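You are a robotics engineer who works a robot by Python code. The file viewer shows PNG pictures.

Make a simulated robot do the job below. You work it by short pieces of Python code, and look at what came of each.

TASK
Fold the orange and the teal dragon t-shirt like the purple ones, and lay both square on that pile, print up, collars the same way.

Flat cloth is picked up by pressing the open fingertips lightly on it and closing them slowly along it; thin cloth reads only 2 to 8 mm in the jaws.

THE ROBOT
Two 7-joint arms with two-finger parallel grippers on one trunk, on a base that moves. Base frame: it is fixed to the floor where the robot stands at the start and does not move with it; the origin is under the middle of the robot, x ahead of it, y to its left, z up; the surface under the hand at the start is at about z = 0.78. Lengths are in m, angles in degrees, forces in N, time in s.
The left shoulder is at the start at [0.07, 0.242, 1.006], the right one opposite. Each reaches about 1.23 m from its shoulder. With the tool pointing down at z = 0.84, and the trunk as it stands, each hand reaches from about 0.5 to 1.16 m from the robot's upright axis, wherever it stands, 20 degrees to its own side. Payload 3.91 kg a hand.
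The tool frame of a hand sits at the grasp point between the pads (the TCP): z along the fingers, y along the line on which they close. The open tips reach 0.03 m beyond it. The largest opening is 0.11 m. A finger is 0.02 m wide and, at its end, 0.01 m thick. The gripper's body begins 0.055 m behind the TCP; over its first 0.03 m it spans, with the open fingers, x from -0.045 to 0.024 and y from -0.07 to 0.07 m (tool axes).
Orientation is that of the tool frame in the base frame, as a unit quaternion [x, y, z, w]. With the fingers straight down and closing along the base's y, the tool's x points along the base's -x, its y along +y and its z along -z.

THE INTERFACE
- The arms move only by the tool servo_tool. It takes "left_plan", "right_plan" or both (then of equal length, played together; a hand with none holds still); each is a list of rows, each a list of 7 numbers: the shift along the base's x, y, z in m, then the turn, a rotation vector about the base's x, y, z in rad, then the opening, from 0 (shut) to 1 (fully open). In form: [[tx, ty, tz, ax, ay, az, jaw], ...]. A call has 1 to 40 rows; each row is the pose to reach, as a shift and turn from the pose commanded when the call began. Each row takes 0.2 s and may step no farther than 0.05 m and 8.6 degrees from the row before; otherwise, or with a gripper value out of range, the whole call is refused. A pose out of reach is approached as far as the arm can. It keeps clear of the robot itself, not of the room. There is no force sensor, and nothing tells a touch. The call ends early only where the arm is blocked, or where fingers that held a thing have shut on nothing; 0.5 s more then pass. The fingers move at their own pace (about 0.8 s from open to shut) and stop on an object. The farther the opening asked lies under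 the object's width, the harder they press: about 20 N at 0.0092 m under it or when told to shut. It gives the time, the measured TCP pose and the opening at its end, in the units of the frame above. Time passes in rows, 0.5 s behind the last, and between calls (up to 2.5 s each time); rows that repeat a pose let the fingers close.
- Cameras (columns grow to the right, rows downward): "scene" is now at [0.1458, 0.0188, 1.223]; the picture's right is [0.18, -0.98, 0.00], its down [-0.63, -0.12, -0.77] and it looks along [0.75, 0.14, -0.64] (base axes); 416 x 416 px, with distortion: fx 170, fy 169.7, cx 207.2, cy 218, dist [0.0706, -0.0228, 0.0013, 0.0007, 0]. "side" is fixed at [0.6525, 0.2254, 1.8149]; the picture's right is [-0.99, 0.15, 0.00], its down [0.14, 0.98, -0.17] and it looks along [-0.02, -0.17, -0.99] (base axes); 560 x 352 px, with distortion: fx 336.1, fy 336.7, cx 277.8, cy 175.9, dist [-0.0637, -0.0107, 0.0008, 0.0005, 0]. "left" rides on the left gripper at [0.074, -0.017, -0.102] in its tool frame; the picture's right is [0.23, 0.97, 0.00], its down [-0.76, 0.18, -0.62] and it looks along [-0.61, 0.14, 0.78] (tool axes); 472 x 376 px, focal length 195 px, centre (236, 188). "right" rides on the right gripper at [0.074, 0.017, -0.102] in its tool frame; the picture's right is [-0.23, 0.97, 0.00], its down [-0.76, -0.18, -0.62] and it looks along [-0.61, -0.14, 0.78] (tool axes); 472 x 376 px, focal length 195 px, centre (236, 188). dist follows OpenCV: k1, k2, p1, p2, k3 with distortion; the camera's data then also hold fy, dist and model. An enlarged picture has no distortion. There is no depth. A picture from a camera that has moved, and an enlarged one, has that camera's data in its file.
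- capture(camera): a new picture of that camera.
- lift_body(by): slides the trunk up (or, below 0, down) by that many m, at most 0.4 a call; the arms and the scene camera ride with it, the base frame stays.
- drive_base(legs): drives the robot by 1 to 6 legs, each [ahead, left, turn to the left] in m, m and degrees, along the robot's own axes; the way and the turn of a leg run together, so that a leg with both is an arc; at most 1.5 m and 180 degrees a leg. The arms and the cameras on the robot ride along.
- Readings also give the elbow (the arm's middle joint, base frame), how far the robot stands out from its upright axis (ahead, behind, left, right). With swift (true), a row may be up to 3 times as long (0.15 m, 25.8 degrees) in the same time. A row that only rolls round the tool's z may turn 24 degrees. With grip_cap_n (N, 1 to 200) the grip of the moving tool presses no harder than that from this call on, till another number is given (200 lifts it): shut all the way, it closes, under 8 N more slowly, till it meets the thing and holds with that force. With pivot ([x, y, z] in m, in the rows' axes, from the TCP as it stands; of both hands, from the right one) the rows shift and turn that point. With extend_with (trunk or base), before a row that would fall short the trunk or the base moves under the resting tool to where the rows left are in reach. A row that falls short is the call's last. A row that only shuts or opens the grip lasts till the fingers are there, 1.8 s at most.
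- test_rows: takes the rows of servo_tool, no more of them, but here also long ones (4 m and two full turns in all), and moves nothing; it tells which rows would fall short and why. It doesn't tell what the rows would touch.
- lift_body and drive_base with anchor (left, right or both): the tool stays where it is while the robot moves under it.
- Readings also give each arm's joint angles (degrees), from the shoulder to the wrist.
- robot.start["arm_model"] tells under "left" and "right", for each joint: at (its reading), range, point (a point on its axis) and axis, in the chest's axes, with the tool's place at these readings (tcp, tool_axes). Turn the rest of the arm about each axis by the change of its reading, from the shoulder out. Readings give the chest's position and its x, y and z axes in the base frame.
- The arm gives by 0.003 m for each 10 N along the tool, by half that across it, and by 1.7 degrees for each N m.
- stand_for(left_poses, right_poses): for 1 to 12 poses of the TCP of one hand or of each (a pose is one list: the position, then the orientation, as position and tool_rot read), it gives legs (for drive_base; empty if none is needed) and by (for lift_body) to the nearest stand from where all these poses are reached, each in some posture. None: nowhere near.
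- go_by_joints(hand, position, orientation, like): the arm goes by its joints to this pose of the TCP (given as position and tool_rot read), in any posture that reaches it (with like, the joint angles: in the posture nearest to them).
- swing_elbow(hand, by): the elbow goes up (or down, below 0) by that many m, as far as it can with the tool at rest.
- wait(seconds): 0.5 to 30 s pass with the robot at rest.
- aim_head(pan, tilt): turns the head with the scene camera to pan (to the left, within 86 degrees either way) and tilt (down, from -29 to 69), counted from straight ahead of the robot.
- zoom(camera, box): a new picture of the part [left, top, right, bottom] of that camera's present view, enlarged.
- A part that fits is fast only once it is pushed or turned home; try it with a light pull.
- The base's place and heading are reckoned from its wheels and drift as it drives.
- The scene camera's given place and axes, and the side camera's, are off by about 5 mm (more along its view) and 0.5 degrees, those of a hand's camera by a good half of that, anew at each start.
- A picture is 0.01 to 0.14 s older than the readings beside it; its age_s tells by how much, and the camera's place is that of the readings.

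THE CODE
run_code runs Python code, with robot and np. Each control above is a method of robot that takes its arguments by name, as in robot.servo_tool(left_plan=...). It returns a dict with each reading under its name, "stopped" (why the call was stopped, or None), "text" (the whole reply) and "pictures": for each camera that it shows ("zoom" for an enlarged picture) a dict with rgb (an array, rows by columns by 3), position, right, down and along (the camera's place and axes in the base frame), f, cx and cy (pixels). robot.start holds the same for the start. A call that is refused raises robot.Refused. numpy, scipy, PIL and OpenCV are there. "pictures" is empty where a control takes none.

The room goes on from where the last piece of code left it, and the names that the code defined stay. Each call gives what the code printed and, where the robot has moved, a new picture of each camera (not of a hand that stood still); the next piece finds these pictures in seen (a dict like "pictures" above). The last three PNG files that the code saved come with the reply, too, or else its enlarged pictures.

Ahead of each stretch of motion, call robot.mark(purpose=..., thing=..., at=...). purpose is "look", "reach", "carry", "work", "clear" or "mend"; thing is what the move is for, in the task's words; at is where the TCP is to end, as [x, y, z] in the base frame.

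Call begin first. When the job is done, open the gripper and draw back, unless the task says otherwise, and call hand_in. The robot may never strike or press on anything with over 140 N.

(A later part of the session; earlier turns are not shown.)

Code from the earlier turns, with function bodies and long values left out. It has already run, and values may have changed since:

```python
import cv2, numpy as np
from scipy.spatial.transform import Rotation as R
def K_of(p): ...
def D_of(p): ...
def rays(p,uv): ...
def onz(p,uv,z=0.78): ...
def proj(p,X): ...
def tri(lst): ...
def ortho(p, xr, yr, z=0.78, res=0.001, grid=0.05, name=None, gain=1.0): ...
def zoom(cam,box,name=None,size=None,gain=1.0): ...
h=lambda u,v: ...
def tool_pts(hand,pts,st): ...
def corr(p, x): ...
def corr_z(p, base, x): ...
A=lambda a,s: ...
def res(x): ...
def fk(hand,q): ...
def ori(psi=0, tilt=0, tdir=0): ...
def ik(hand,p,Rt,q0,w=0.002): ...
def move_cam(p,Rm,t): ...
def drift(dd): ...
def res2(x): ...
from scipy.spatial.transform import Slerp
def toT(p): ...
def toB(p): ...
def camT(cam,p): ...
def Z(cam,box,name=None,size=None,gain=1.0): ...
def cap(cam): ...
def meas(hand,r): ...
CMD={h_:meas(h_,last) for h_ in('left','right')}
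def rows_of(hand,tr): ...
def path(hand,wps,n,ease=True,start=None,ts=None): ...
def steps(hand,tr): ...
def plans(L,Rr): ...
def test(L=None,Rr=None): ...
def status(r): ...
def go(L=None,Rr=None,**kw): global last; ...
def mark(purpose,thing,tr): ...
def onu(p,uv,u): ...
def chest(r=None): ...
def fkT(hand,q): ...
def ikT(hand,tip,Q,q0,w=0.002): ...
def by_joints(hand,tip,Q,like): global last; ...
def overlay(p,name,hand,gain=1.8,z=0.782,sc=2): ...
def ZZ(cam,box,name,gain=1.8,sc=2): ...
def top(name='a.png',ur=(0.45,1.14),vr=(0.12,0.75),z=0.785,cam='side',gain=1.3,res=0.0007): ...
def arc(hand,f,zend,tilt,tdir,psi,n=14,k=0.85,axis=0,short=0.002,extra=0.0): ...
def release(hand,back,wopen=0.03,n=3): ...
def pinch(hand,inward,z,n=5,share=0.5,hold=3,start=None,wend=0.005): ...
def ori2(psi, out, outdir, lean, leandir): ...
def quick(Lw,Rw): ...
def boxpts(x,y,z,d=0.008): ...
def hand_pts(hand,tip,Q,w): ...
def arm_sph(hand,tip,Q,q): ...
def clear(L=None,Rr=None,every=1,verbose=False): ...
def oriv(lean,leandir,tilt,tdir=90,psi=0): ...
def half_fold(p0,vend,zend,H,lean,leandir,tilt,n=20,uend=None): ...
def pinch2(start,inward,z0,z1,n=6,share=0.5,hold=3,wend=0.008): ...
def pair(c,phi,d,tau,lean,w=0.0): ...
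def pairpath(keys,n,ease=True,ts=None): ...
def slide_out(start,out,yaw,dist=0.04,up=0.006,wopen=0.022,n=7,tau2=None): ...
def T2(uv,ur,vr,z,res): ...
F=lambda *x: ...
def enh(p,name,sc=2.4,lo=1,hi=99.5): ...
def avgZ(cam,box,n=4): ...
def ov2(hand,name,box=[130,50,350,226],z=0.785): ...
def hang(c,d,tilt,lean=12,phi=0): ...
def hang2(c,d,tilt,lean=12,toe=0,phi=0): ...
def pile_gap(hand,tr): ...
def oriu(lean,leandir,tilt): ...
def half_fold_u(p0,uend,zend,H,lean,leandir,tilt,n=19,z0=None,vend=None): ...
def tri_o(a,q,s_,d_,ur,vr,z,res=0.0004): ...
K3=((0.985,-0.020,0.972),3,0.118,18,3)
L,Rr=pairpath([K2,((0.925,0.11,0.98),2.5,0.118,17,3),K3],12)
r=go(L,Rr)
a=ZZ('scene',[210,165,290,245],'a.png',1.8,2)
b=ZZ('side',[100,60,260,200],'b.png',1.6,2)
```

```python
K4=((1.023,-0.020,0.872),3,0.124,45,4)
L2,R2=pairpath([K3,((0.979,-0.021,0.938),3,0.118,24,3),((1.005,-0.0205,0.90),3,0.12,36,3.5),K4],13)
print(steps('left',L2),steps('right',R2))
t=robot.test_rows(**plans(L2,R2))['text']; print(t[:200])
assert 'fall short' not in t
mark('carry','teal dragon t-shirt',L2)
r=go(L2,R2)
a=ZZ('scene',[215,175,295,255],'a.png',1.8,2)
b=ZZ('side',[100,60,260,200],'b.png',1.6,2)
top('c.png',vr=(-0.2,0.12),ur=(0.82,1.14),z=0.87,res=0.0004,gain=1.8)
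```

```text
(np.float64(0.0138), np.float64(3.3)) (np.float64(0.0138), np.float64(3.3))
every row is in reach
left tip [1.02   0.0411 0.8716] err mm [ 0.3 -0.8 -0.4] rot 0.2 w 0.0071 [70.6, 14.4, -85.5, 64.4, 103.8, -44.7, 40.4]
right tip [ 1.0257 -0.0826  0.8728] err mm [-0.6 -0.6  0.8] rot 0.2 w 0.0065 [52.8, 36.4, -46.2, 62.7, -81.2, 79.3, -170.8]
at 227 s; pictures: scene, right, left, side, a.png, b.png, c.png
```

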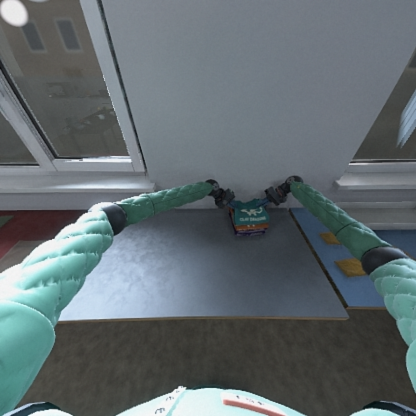

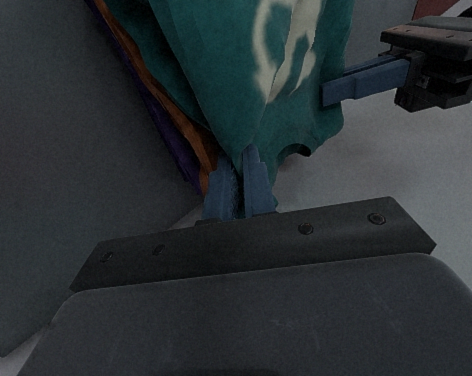

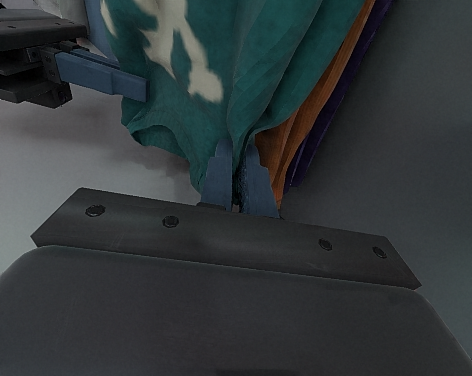

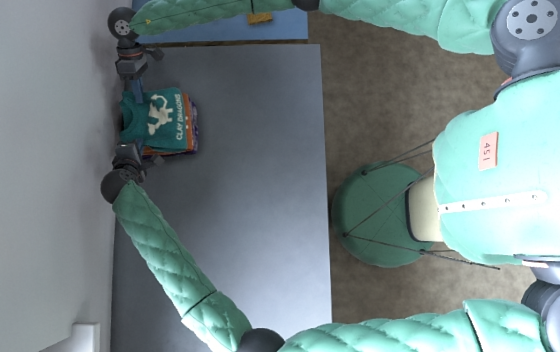

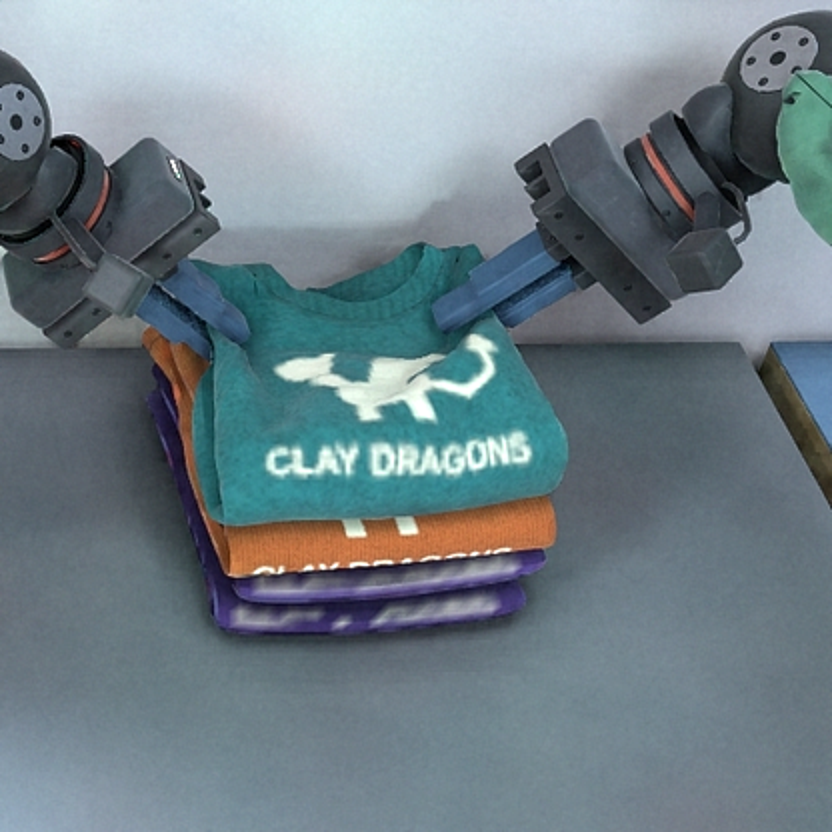

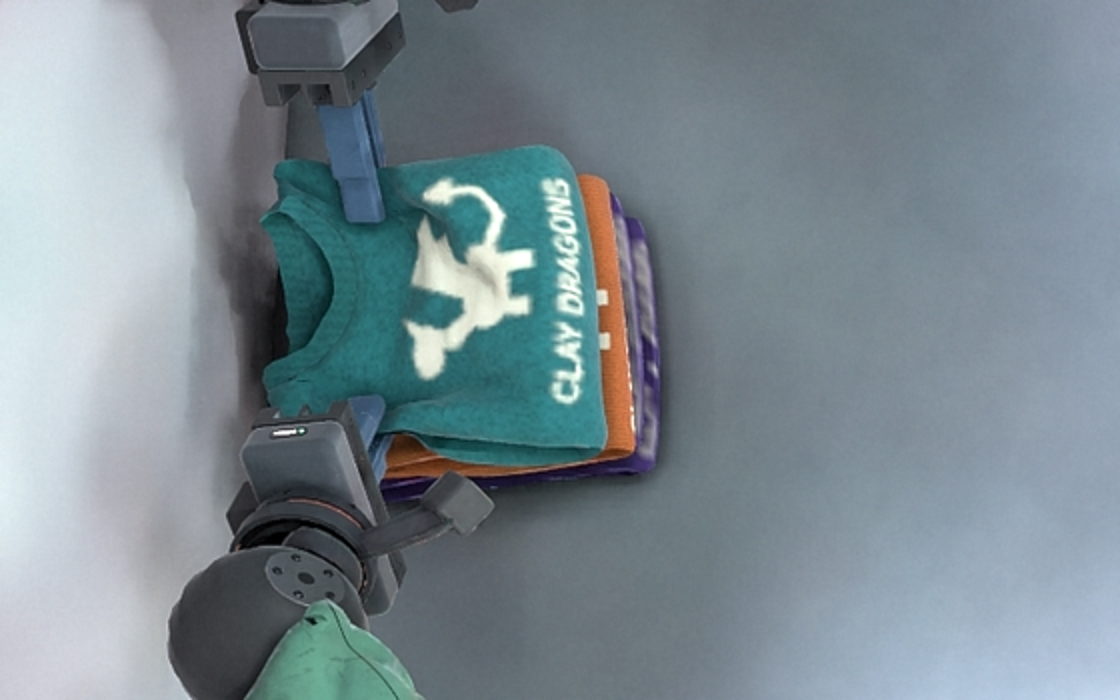

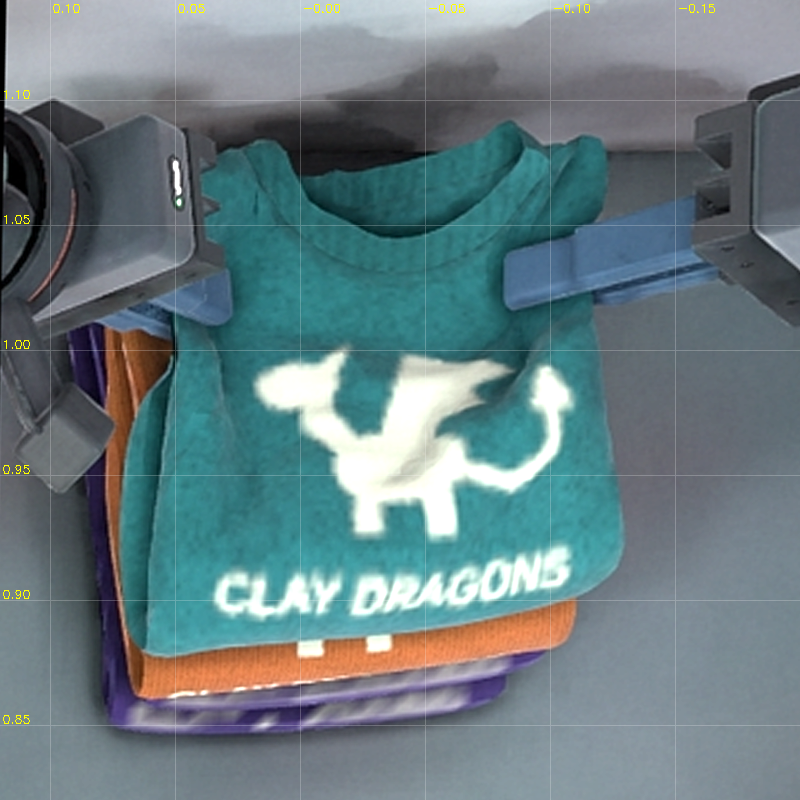

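```python
for n,p1,p2 in [('tealL',(226,520),(604,447)),('tealR',(562,485),(560,152)),('orL',(230,574),(633,453)),('orR',(555,542),(603,180)),('purL',(222,630),(652,470)),('purR',(522,608),(640,220)),('C',(272,462),(566,398)),('S',(525,447),(558,185)),('neck',(350,303),(331,285)),('colR',(424,243),(262,222)),('colL',(268,265),(265,372)),('shR',(475,245),(280,163)),('foot',(425,418),(530,258)),('head',(277,371),(430,378))]:
    X,e=tri([(a,A(p1,2)),(b,A(p2,2))]); print(n,X,np.round(e,1).ravel())
ZZ('left',[150,60,330,240],'a.png',2.2,2); ZZ('right',[150,60,330,240],'b.png',2.6,2)
```

```text
tealL [0.8811 0.06   0.8614] [ 0.3 -0.1  0.   0.2]
tealR [ 0.9166 -0.1295  0.8516] [ 2.9 -0.7  0.   2.5]
orL [0.8717 0.0559 0.8306] [ 0.1 -0.   0.   0.1]
orR [ 0.896  -0.1234  0.8281] [ 0.7 -0.1  0.   0.6]
purL [0.8702 0.0561 0.7879] [-0.1  0.  -0.  -0.1]
purR [ 0.8809 -0.1102  0.7923] [ 1.2 -0.2  0.   1. ]
C [0.897  0.037  0.8877] [ 0.3 -0.1  0.   0.3]
S [ 0.9058 -0.0953  0.8885] [-0.3  0.1 -0.  -0.3]
neck [ 1.0414 -0.034   0.8798] [ 3.1 -0.8  0.2  3.1]
colR [ 1.0796 -0.0762  0.8923] [-2.5  0.6 -0.1 -2.5]
colL [1.079  0.0131 0.878 ] [-1.4  0.3 -0.1 -1.4]
shR [ 1.0664 -0.1052  0.9013] [ 0.6 -0.2  0.   0.6]
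foot [ 0.9173 -0.0446  0.8993] [ 0.6 -0.1  0.   0.5]
head [0.9805 0.0207 0.8789] [ 0.2 -0.1  0.   0.2]
at 227 s; pictures: a.png, b.png
```

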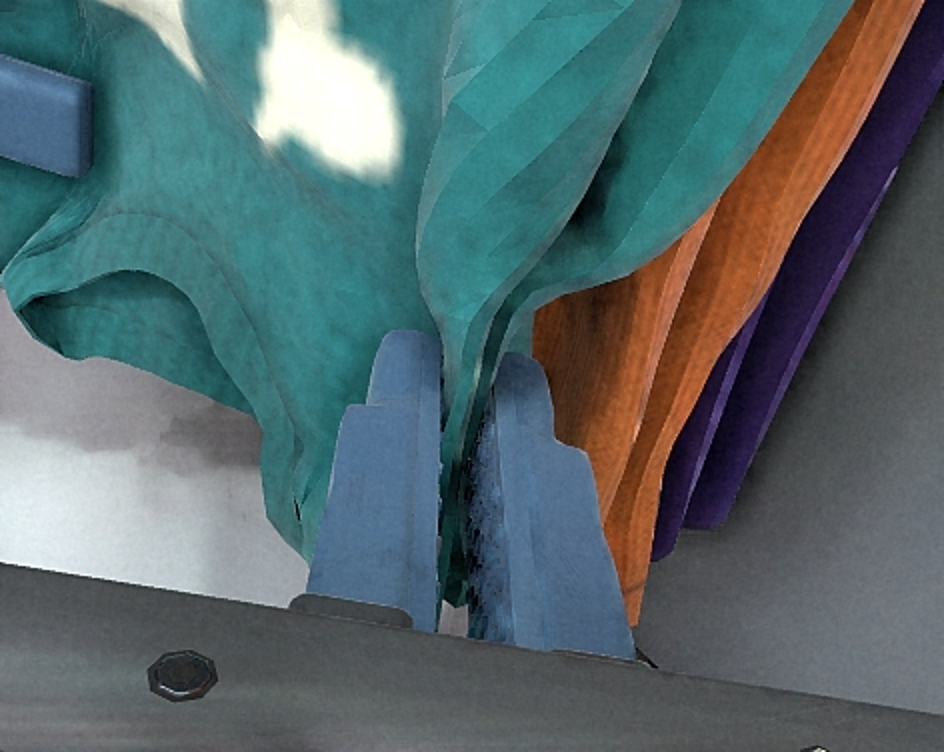

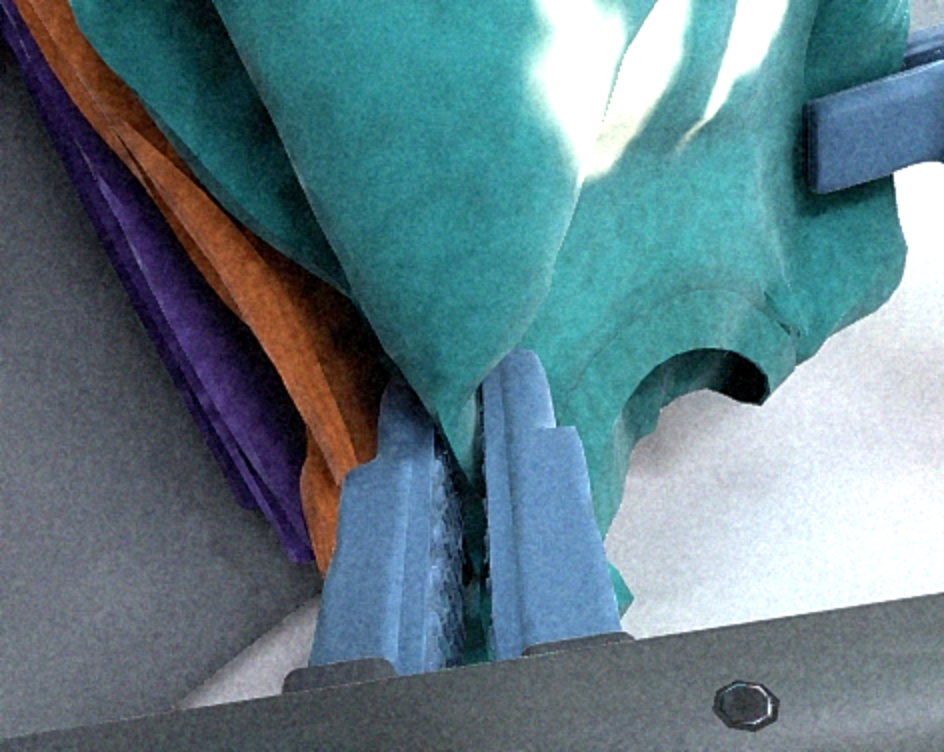

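```python
oL=np.array([-np.sin(np.radians(3)),np.cos(np.radians(3)),0]); oR=-oL
def rel(h,o):
    p,Q,w=CMD[h]
    return [(p+[0,0,0.002]+o*0.001,Q,0.018),(p+[0,0,0.005]+o*0.003,Q,0.028),(p+[0,0,0.007]+o*0.006,Q,0.034)]
L3,R3=rel('left',oL),rel('right',oR)
t=robot.test_rows(**plans(L3,R3))['text']; print(t[:200])
assert 'fall short' not in t
mark('clear','teal dragon t-shirt',L3)
r=go(L3,R3)
a=ZZ('scene',[215,175,295,255],'a.png',1.8,2)
ZZ('left',[150,60,330,240],'b.png',2.2,2); ZZ('right',[150,60,330,240],'c.png',2.6,2)
```

```text
every row is in reach
left tip [1.0202 0.0475 0.8788] err mm [ 0.8 -0.4 -0.2] rot 0.3 w 0.034 [71.0, 15.1, -85.4, 65.3, 103.5, -44.8, 40.7]
right tip [ 1.0253 -0.0887  0.8811] err mm [-1.2 -0.7  2.1] rot 0.4 w 0.0337 [53.2, 36.9, -46.2, 62.9, -80.8, 79.9, -170.6]
at 229 s; pictures: scene, right, left, side, a.png, b.png, c.png
```

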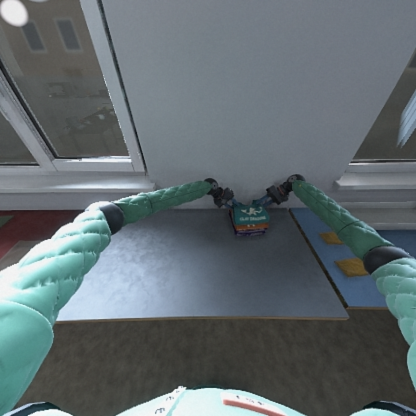

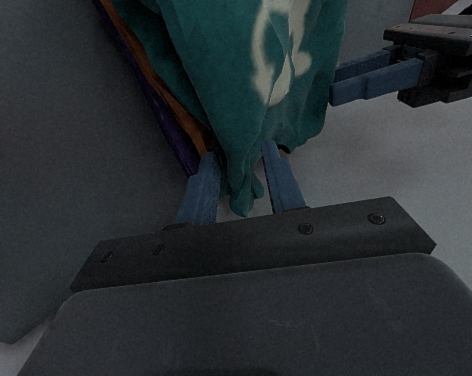

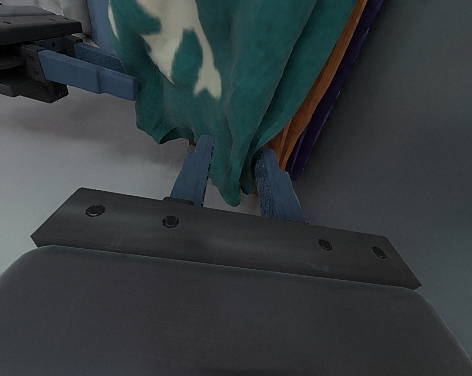

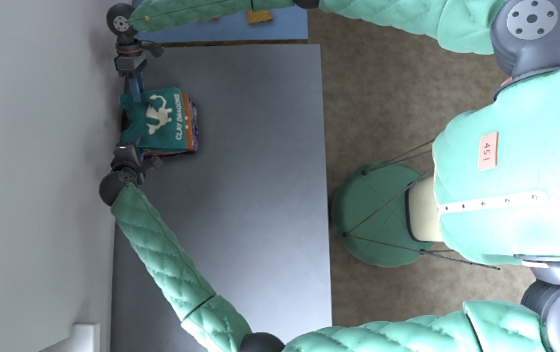

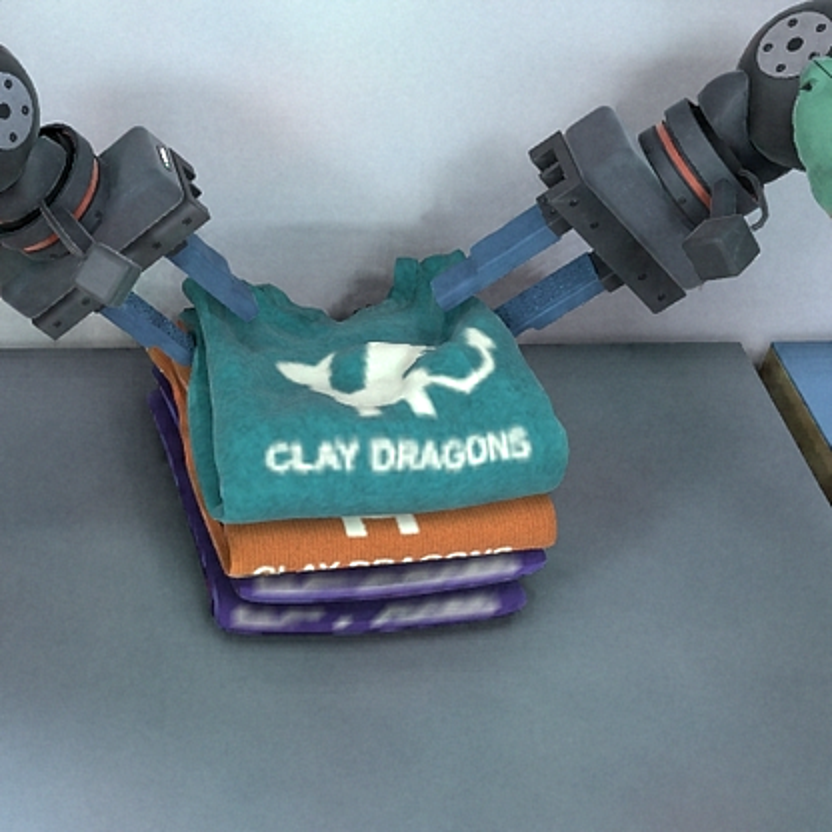

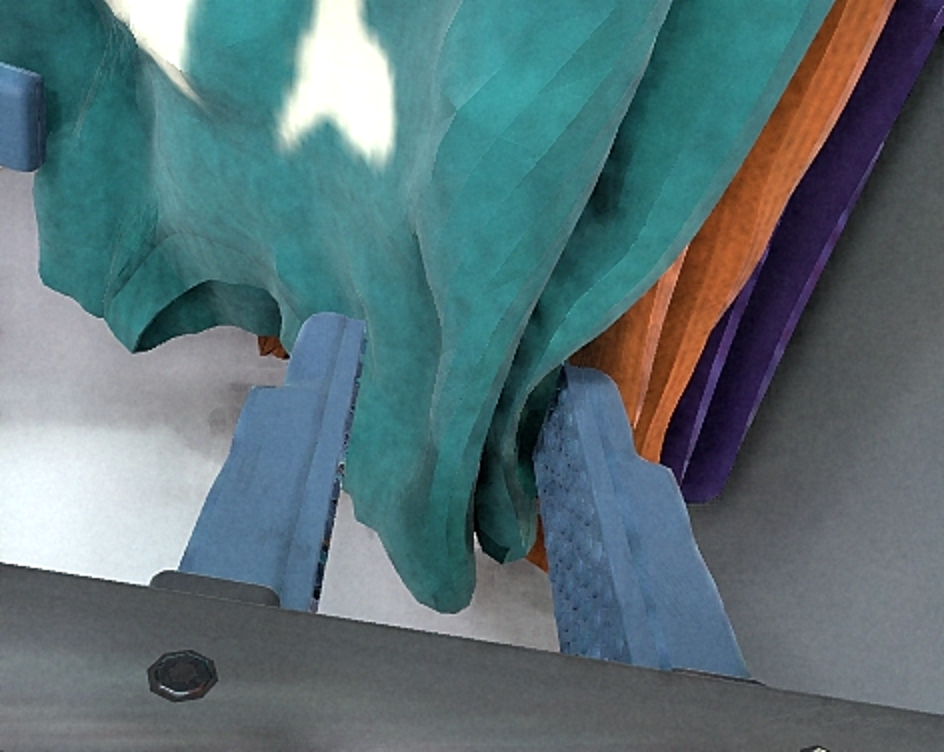

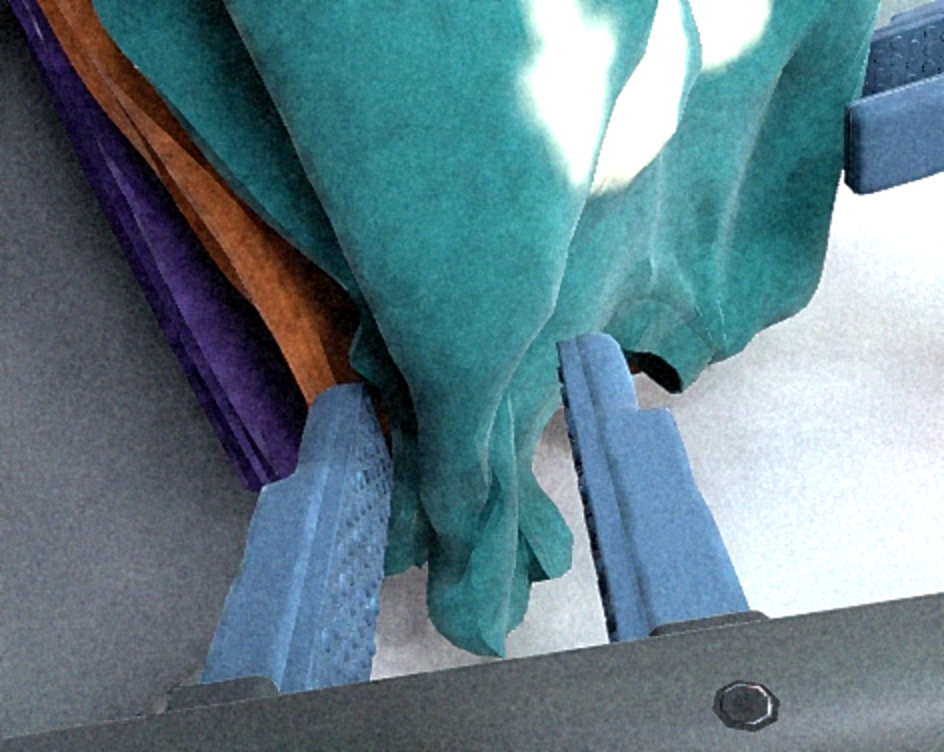

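```python
def outp(h,o,sgn,yaw):
    p,Q,w=CMD[h]
    Q2=R.from_euler('z',3+yaw,degrees=True)*ori2(0,30,-90*sgn,4,0)
    return path(h,[(p+o*0.018+[0,0,0.003],Q,0.036),(p+o*0.045+[0,0,0.012],Slerp([0,1],R.concatenate([Q,Q2]))(0.15),0.036),(p+o*0.065+[-0.02,0,0.06],Q2,0.036)],10,ts=[3,6,10])
L4,R4=outp('left',oL,1,0),outp('right',oR,-1,-4)
print(steps('left',L4),steps('right',R4)); clear(L4,R4,3)
t=robot.test_rows(**plans(L4,R4))['text']; print(t[:200])
assert 'fall short' not in t
mark('clear','teal dragon t-shirt',L4)
r=go(L4,R4)
a=ZZ('scene',[215,175,295,255],'a.png',1.8,2)
b=ZZ('side',[100,60,260,200],'b.png',1.6,2)
top('c.png',vr=(-0.2,0.12),ur=(0.82,1.14),z=0.87,res=0.0004,gain=1.8)
```

```text
(np.float64(0.0152), np.float64(3.8)) (np.float64(0.0151), np.float64(4.0))
gap (np.float64(0.102), 0, 'hand-hand') body over table 0.107 wall 0.053 sill 0.203 ik err 0.004 q end [ 80.  20. -92.  74.  97. -55.  53.] [  53.   40.  -39.   71.  -98.   88. -161.]
right hand would fall short: row 3, 4, 5 (row 3: joint 7 at its end (1 is at the shoulder); short by 0.004 m and 0.0 degrees; another posture of the arm reaches the last pose; with extend_with the rob
Traceback (most recent call last):
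  File "code95", line 8, in <module>
    assert 'fall short' not in t
           ^^^^^^^^^^^^^^^^^^^^^
AssertionError
at 229 s; pictures: scene, side
```

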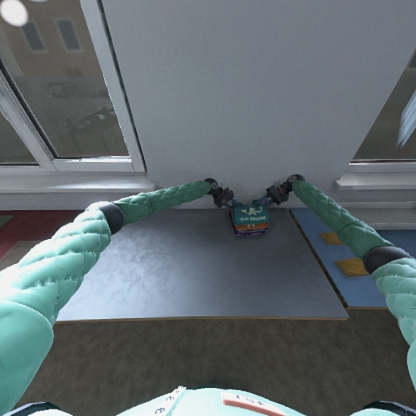

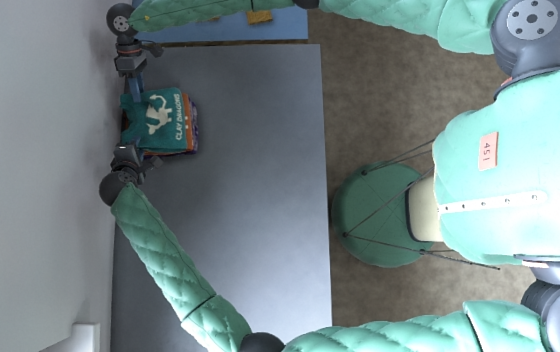

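```python
def outp(h,o,sgn,yaw):
    p,Q,w=CMD[h]
    Q2=R.from_euler('z',3+yaw,degrees=True)*ori2(0,28,-90*sgn,6,0); S=Slerp([0,1],R.concatenate([Q,Q2]))
    return path(h,[(p+o*0.018+[0,0,0.003],S(0.2),0.036),(p+o*0.045+[0,0,0.012],S(0.5),0.036),(p+o*0.065+[-0.02,0,0.06],Q2,0.036)],10,ts=[3,6,10])
L4,R4=outp('left',oL,1,0),outp('right',oR,-1,-6)
print(steps('left',L4),steps('right',R4)); clear(L4,R4,3)
t=robot.test_rows(**plans(L4,R4))['text']; print(t[:200])
assert 'fall short' not in t
mark('clear','teal dragon t-shirt',L4)
r=go(L4,R4)
a=ZZ('scene',[215,175,295,255],'a.png',1.8,2)
b=ZZ('side',[100,60,260,200],'b.png',1.6,2)
top('c.png',vr=(-0.2,0.12),ur=(0.82,1.14),z=0.87,res=0.0004,gain=1.8)
```

```text
(np.float64(0.015), np.float64(2.6)) (np.float64(0.0149), np.float64(2.8))
gap (np.float64(0.101), 0, 'hand-hand') body over table 0.108 wall 0.054 sill 0.213 ik err 0.002 q end [ 81.  20. -94.  75.  94. -54.  56.] [  53.   41.  -42.   73.  -99.   85. -157.]
every row is in reach
left tip [0.9961 0.1127 0.9393] err mm [ 0.1 -0.1  0.3] rot 0.2 w 0.034 [81.7, 20.3, -93.8, 76.3, 93.9, -54.4, 57.4]
right tip [ 1.0091 -0.1539  0.9408] err mm [-0.8 -1.   1.8] rot 0.2 w 0.0367 [57.5, 45.2, -51.2, 74.7, -92.5, 80.0, -156.1]
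at 231 s; pictures: scene, right, left, side, a.png, b.png, c.png
```

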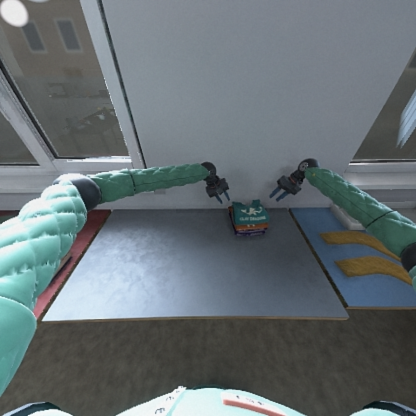

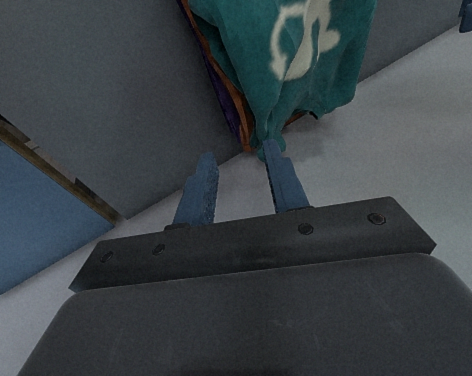

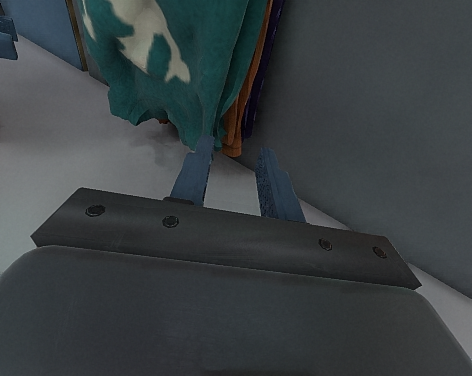

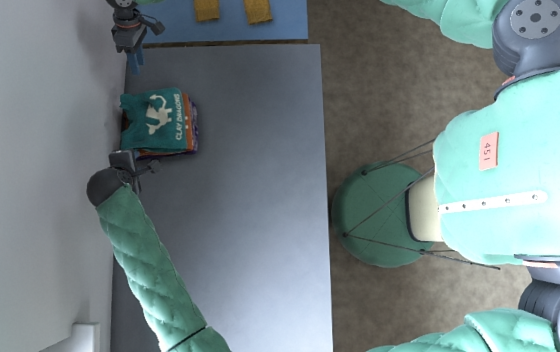

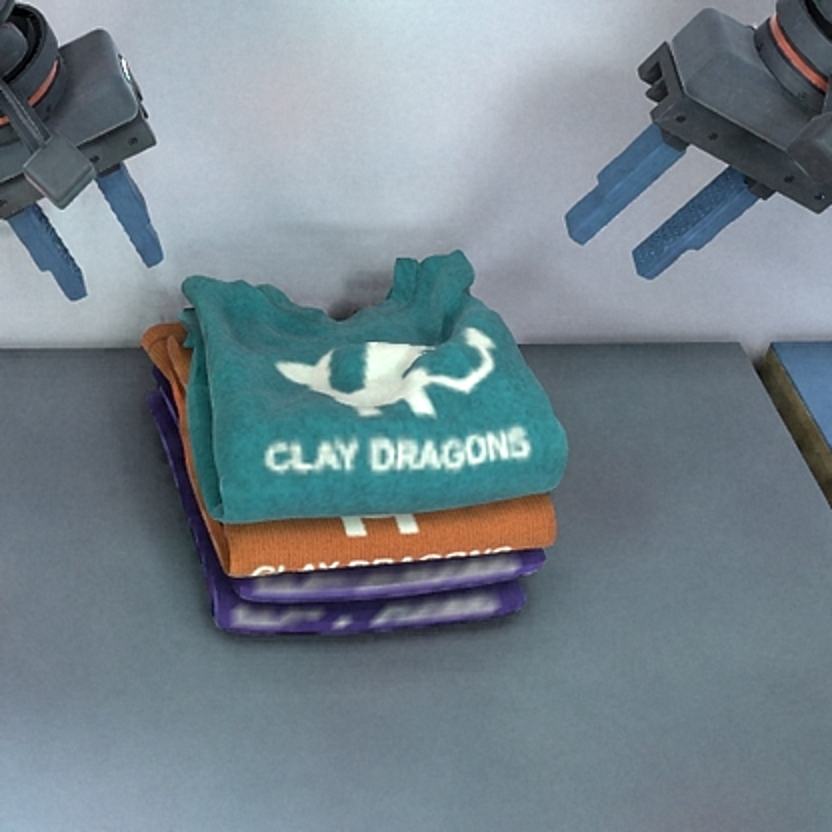

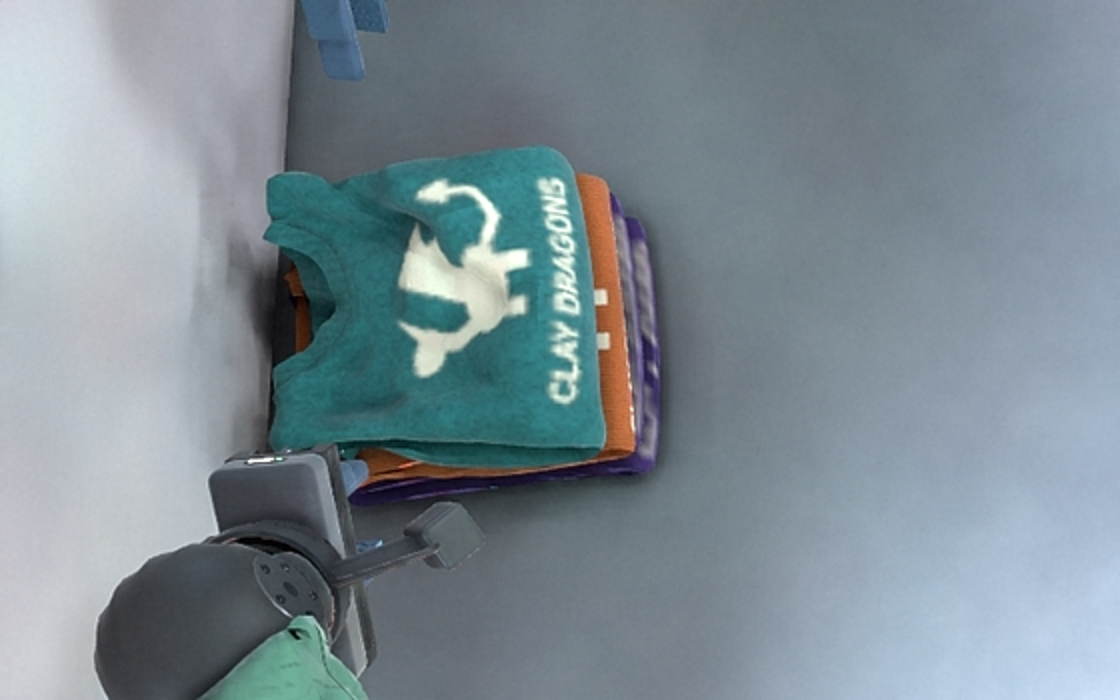

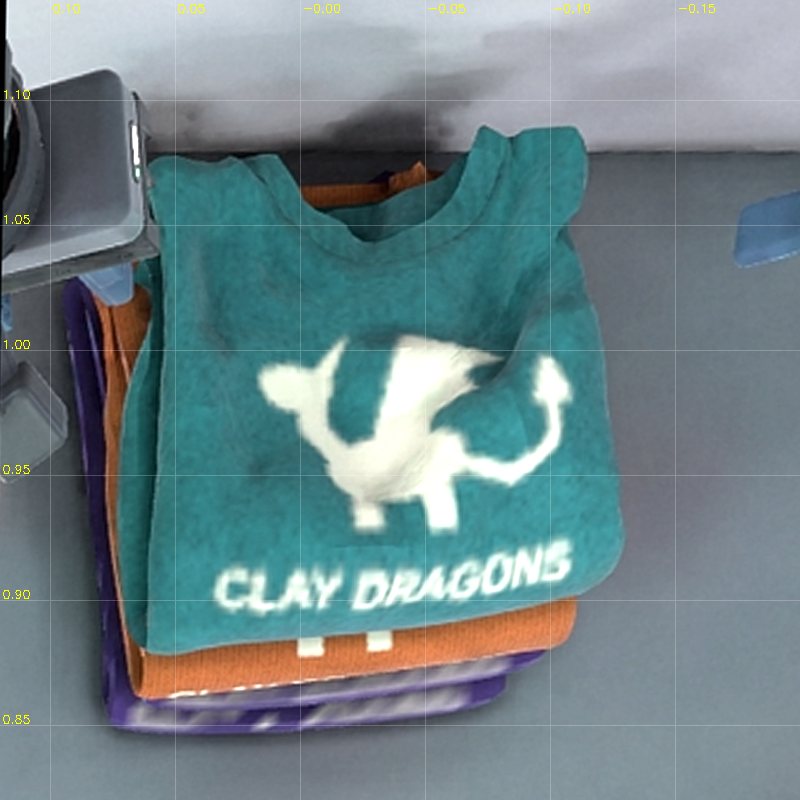

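```python
for n,p1,p2 in [('tealL',(226,520),(604,447)),('C',(272,460),(565,398)),('S',(525,445),(555,185)),('colR',(398,259),(265,237)),('shR',(462,252),(270,178)),('shL',(186,281),(274,445)),('footR',(425,416),(527,257)),('footL',(370,415),(526,306)),('head',(277,365),(427,376)),('tail',(472,329),(418,197)),('wing',(365,343),(399,288)),('horn',(335,349),(399,323)),('tailbot',(468,395),(498,222))]:
    X,e=tri([(a,A(p1,2)),(b,A(p2,2))]); print(n,X,np.round(e,1).ravel())
l=ZZ('left',[70,0,300,184],'a.png',2.2,2); r_=ZZ('right',[170,0,400,184],'b.png',2.6,2)
```

```text
tealL [0.8812 0.06   0.8611] [ 0.3 -0.1  0.   0.3]
C [0.8973 0.0372 0.8886] [ 0.2 -0.1  0.   0.2]
S [ 0.9078 -0.0957  0.8879] [-0.4  0.1 -0.  -0.4]
colR [ 1.0833 -0.0678  0.8793] [ 0.9 -0.2  0.1  0.9]
shR [ 1.0789 -0.1027  0.8871] [ 0.2 -0.1  0.   0.2]
shL [1.0735 0.0591 0.8716] [ 1.1 -0.3  0.1  1.1]
footR [ 0.9192 -0.0452  0.8989] [ 0.7 -0.2  0.   0.7]
footL [ 0.9182 -0.0153  0.9006] [ 0.1 -0.   0.   0.1]
head [0.9806 0.021  0.883 ] [ 0.5 -0.1  0.   0.5]
tail [ 0.9822 -0.0818  0.9059] [-0.4  0.1 -0.  -0.4]
wing [ 0.9997 -0.0324  0.8831] [ 1.4 -0.4  0.1  1.4]
horn [ 1.0013 -0.0148  0.8769] [-0.3  0.1 -0.  -0.2]
tailbot [ 0.9382 -0.0705  0.8961] [-1.2  0.3 -0.  -1.1]
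at 231 s; pictures: a.png, b.png
```

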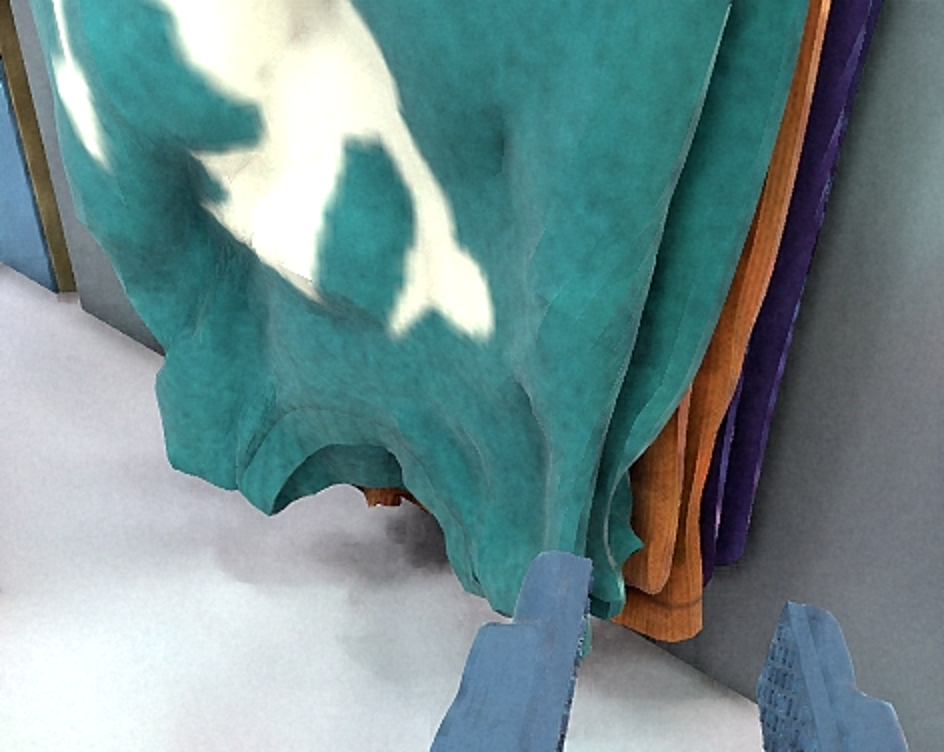

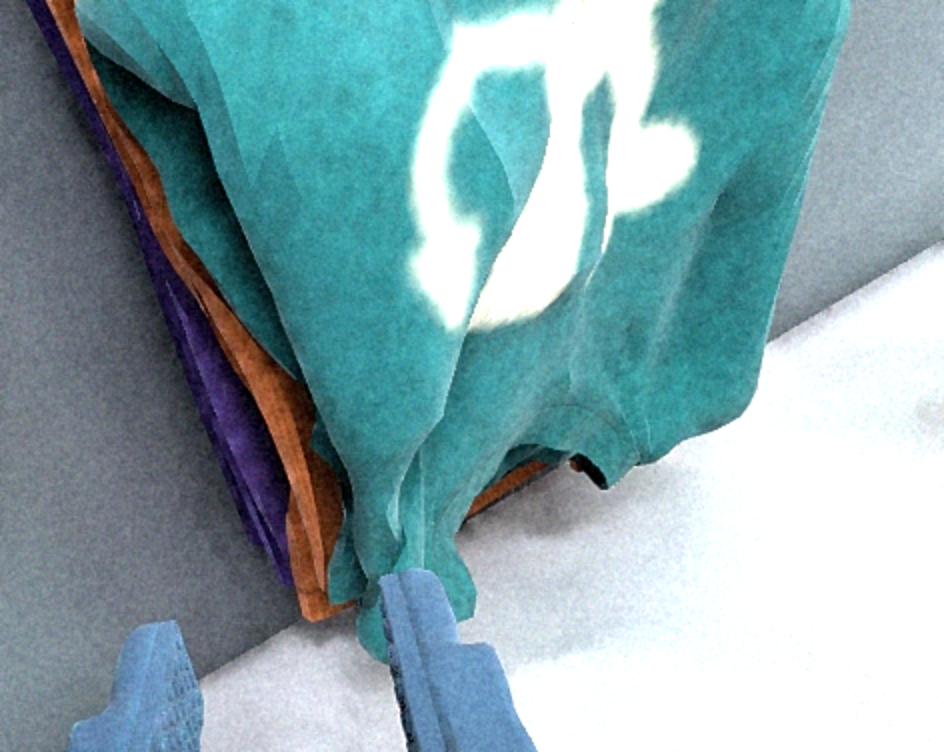

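```python
def pz(c,phi,z): return pair((c[0],c[1],z),phi,0.098,18,3,0.03)
c1=(0.992,-0.024); 
up1=pz(c1,4,0.925); dn1=pz(c1,4,0.859); c2=(0.922,-0.029); up2=pz(c2,7,0.925)
T={}
for i,h in enumerate(['left','right']):
    p,Q,w=CMD[h]
    mid=((p+up1[i][0])/2*[1,1,0]+[0,0,0.94],Slerp([0,1],R.concatenate([Q,up1[i][1]]))(0.65),0.03)
    T[h]=path(h,[mid,up1[i],pz(c1,4,0.89)[i],dn1[i]],11,ts=[2.5,5,7.5,11])
    T[h]+=[dn1[i]]+path(h,[pz(c1,4,0.90)[i],pz((0.98,-0.025),4.5,0.93)[i],pz((0.945,-0.028),6,0.94)[i]],7,start=dn1[i],ts=[3,5,7])
print(steps('left',T['left']),steps('right',T['right'])); clear(T['left'],T['right'],2)
t=robot.test_rows(**plans(T['left'],T['right']))['text']; print(t[:300])
print(np.array([x[0] for x in T['right']]).round(3))
```

```text
(np.float64(0.0256), np.float64(2.6)) (np.float64(0.0236), np.float64(3.3))
gap (np.float64(0.031), 6, 'hand-hand') body over table 0.127 wall 0.080 sill 0.262 ik err 0.000 q end [ 85.  11. -99.  75.  91. -61.  71.] [  59.   44.  -57.   85.  -98.   87. -152.]
every row is in reach
[[ 1.008 -0.142  0.94 ]
 [ 1.006 -0.13   0.94 ]
 [ 1.003 -0.115  0.94 ]
 [ 0.999 -0.092  0.937]
 [ 0.995 -0.073  0.926]
 [ 0.995 -0.073  0.91 ]
 [ 0.995 -0.073  0.89 ]
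 [ 0.995 -0.073  0.878]
 [ 0.995 -0.073  0.87 ]
 [ 0.995 -0.073  0.863]
 [ 0.995 -0.073  0.859]
 [ 0.995 -0.073  0.859]
 [ 0.995 -0.073  0.868]
 [ 0.995 -0.073  0.881]
 [ 0.995 -0.073  0.898]
 [ 0.991 -0.073  0.92 ]
 [ 0.98  -0.074  0.933]
 [ 0.965 -0.075  0.938]
 [ 0.95  -0.077  0.94 ]]
at 231 s; pictures: scene, side
```

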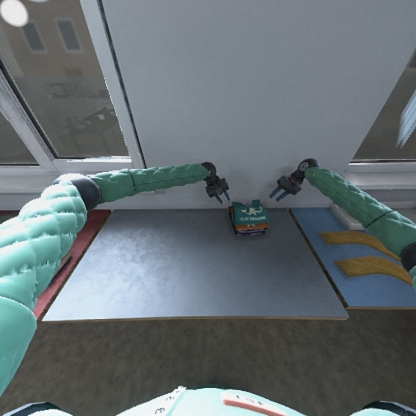

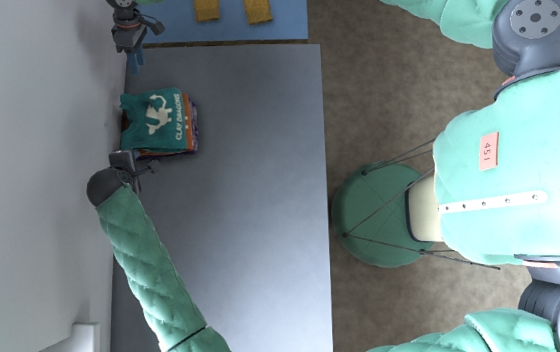

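```python
robot.mark(purpose='work',thing='teal dragon t-shirt',at=[round(float(x),3) for x in toB(dn1[0][0]-dn1[0][1].apply([0,0,0.03]))])
r=go(T['left'],T['right'])
a=ZZ('scene',[215,175,295,255],'a.png',1.8,2)
b=ZZ('side',[100,60,260,200],'b.png',1.6,2)
```

```text
left tip [0.9397 0.0206 0.9404] err mm [-0.2 -0.2  0.4] rot 0.3 w 0.0299 [86.2, 10.9, -99.5, 76.6, 91.1, -60.8, 71.5]
right tip [ 0.949  -0.0785  0.9423] err mm [-1.2 -1.8  2.3] rot 0.2 w 0.0296 [59.2, 44.8, -56.8, 86.0, -98.1, 86.5, -151.7]
at 236 s; pictures: scene, right, left, side, a.png, b.png
```

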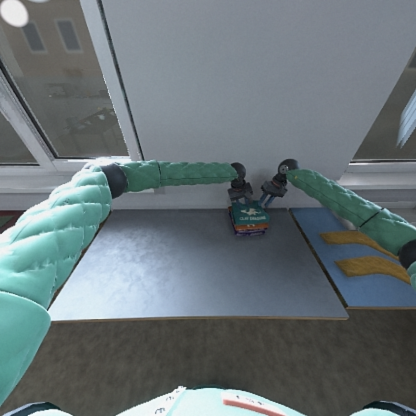

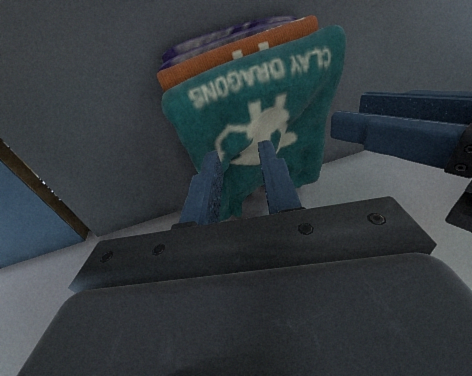

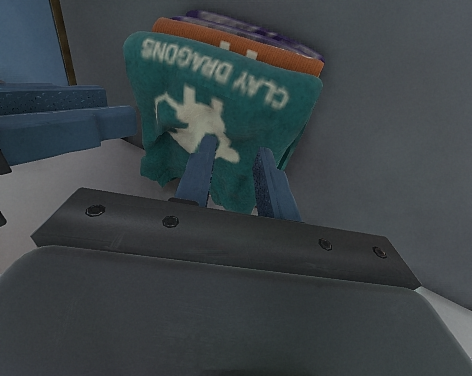

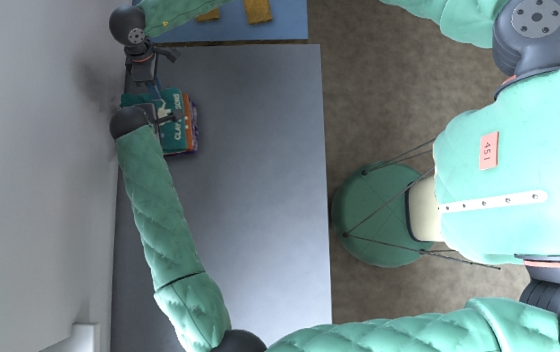

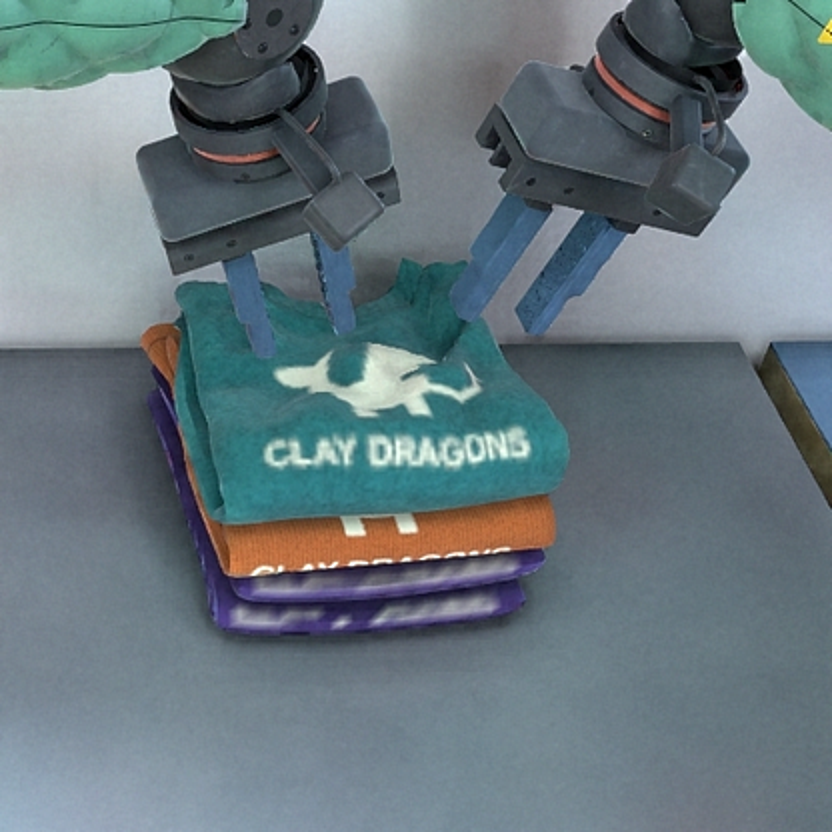

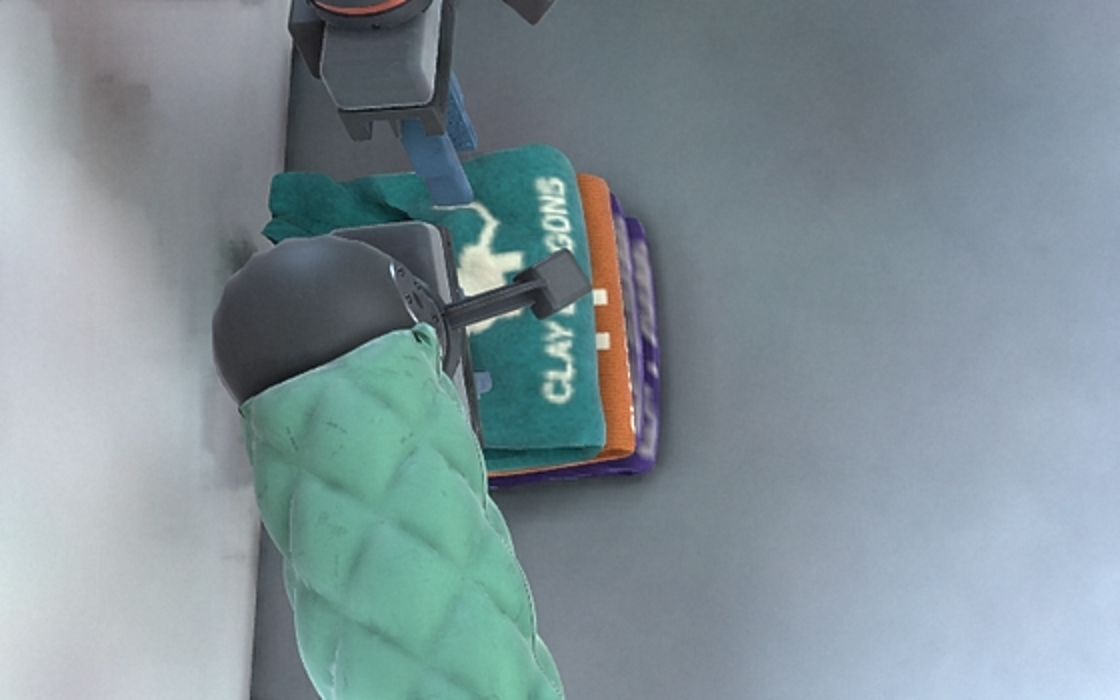

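```python
c2=(0.921,-0.032)
T={}
for i,h in enumerate(['left','right']):
    dn=pz(c2,7,0.853)[i]
    T[h]=path(h,[pz(c2,7,0.92)[i],pz(c2,7,0.888)[i],dn],8,ts=[2,4.2,8])
    e=pair((0.885,-0.03,0.975),4,0.20,16,3,0.05)[i]
    T[h]+=[dn]+path(h,[pz(c2,7,0.895)[i],pz((0.917,-0.032),7,0.93)[i],e],8,start=dn,ts=[3,4.7,8])
print(steps('left',T['left']),steps('right',T['right'])); clear(T['left'],T['right'],2)
t=robot.test_rows(**plans(T['left'],T['right']))['text']; print(t[:300])
assert 'fall short' not in t
dn=pz(c2,7,0.853)[0]
robot.mark(purpose='work',thing='teal dragon t-shirt',at=[round(float(x),3) for x in toB(dn[0]-dn[1].apply([0,0,0.03]))])
r=go(T['left'],T['right'])
a=ZZ('scene',[215,175,295,255],'a.png',1.8,2)
b=ZZ('side',[100,60,260,200],'b.png',1.6,2)
```

```text
(np.float64(0.0262), np.float64(1.2)) (np.float64(0.0262), np.float64(1.2))
gap (np.float64(0.031), 0, 'hand-hand') body over table 0.121 wall 0.139 sill 0.311 ik err 0.000 q end [  89.   18. -100.   89.   90.  -63.   76.] [  58.   52.  -56.   94.  -97.   88. -148.]
every row is in reach
left tip [0.878  0.0697 0.9746] err mm [-0.1 -0.1 -0.4] rot 0.2 w 0.05 [89.7, 17.9, -100.4, 90.0, 90.3, -63.0, 76.4]
right tip [ 0.8907 -0.1308  0.9769] err mm [-1.3 -1.1  1.9] rot 0.4 w 0.0496 [57.7, 53.1, -54.8, 95.2, -96.1, 88.3, -148.3]
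at 239 s; pictures: scene, right, left, side, a.png, b.png
```

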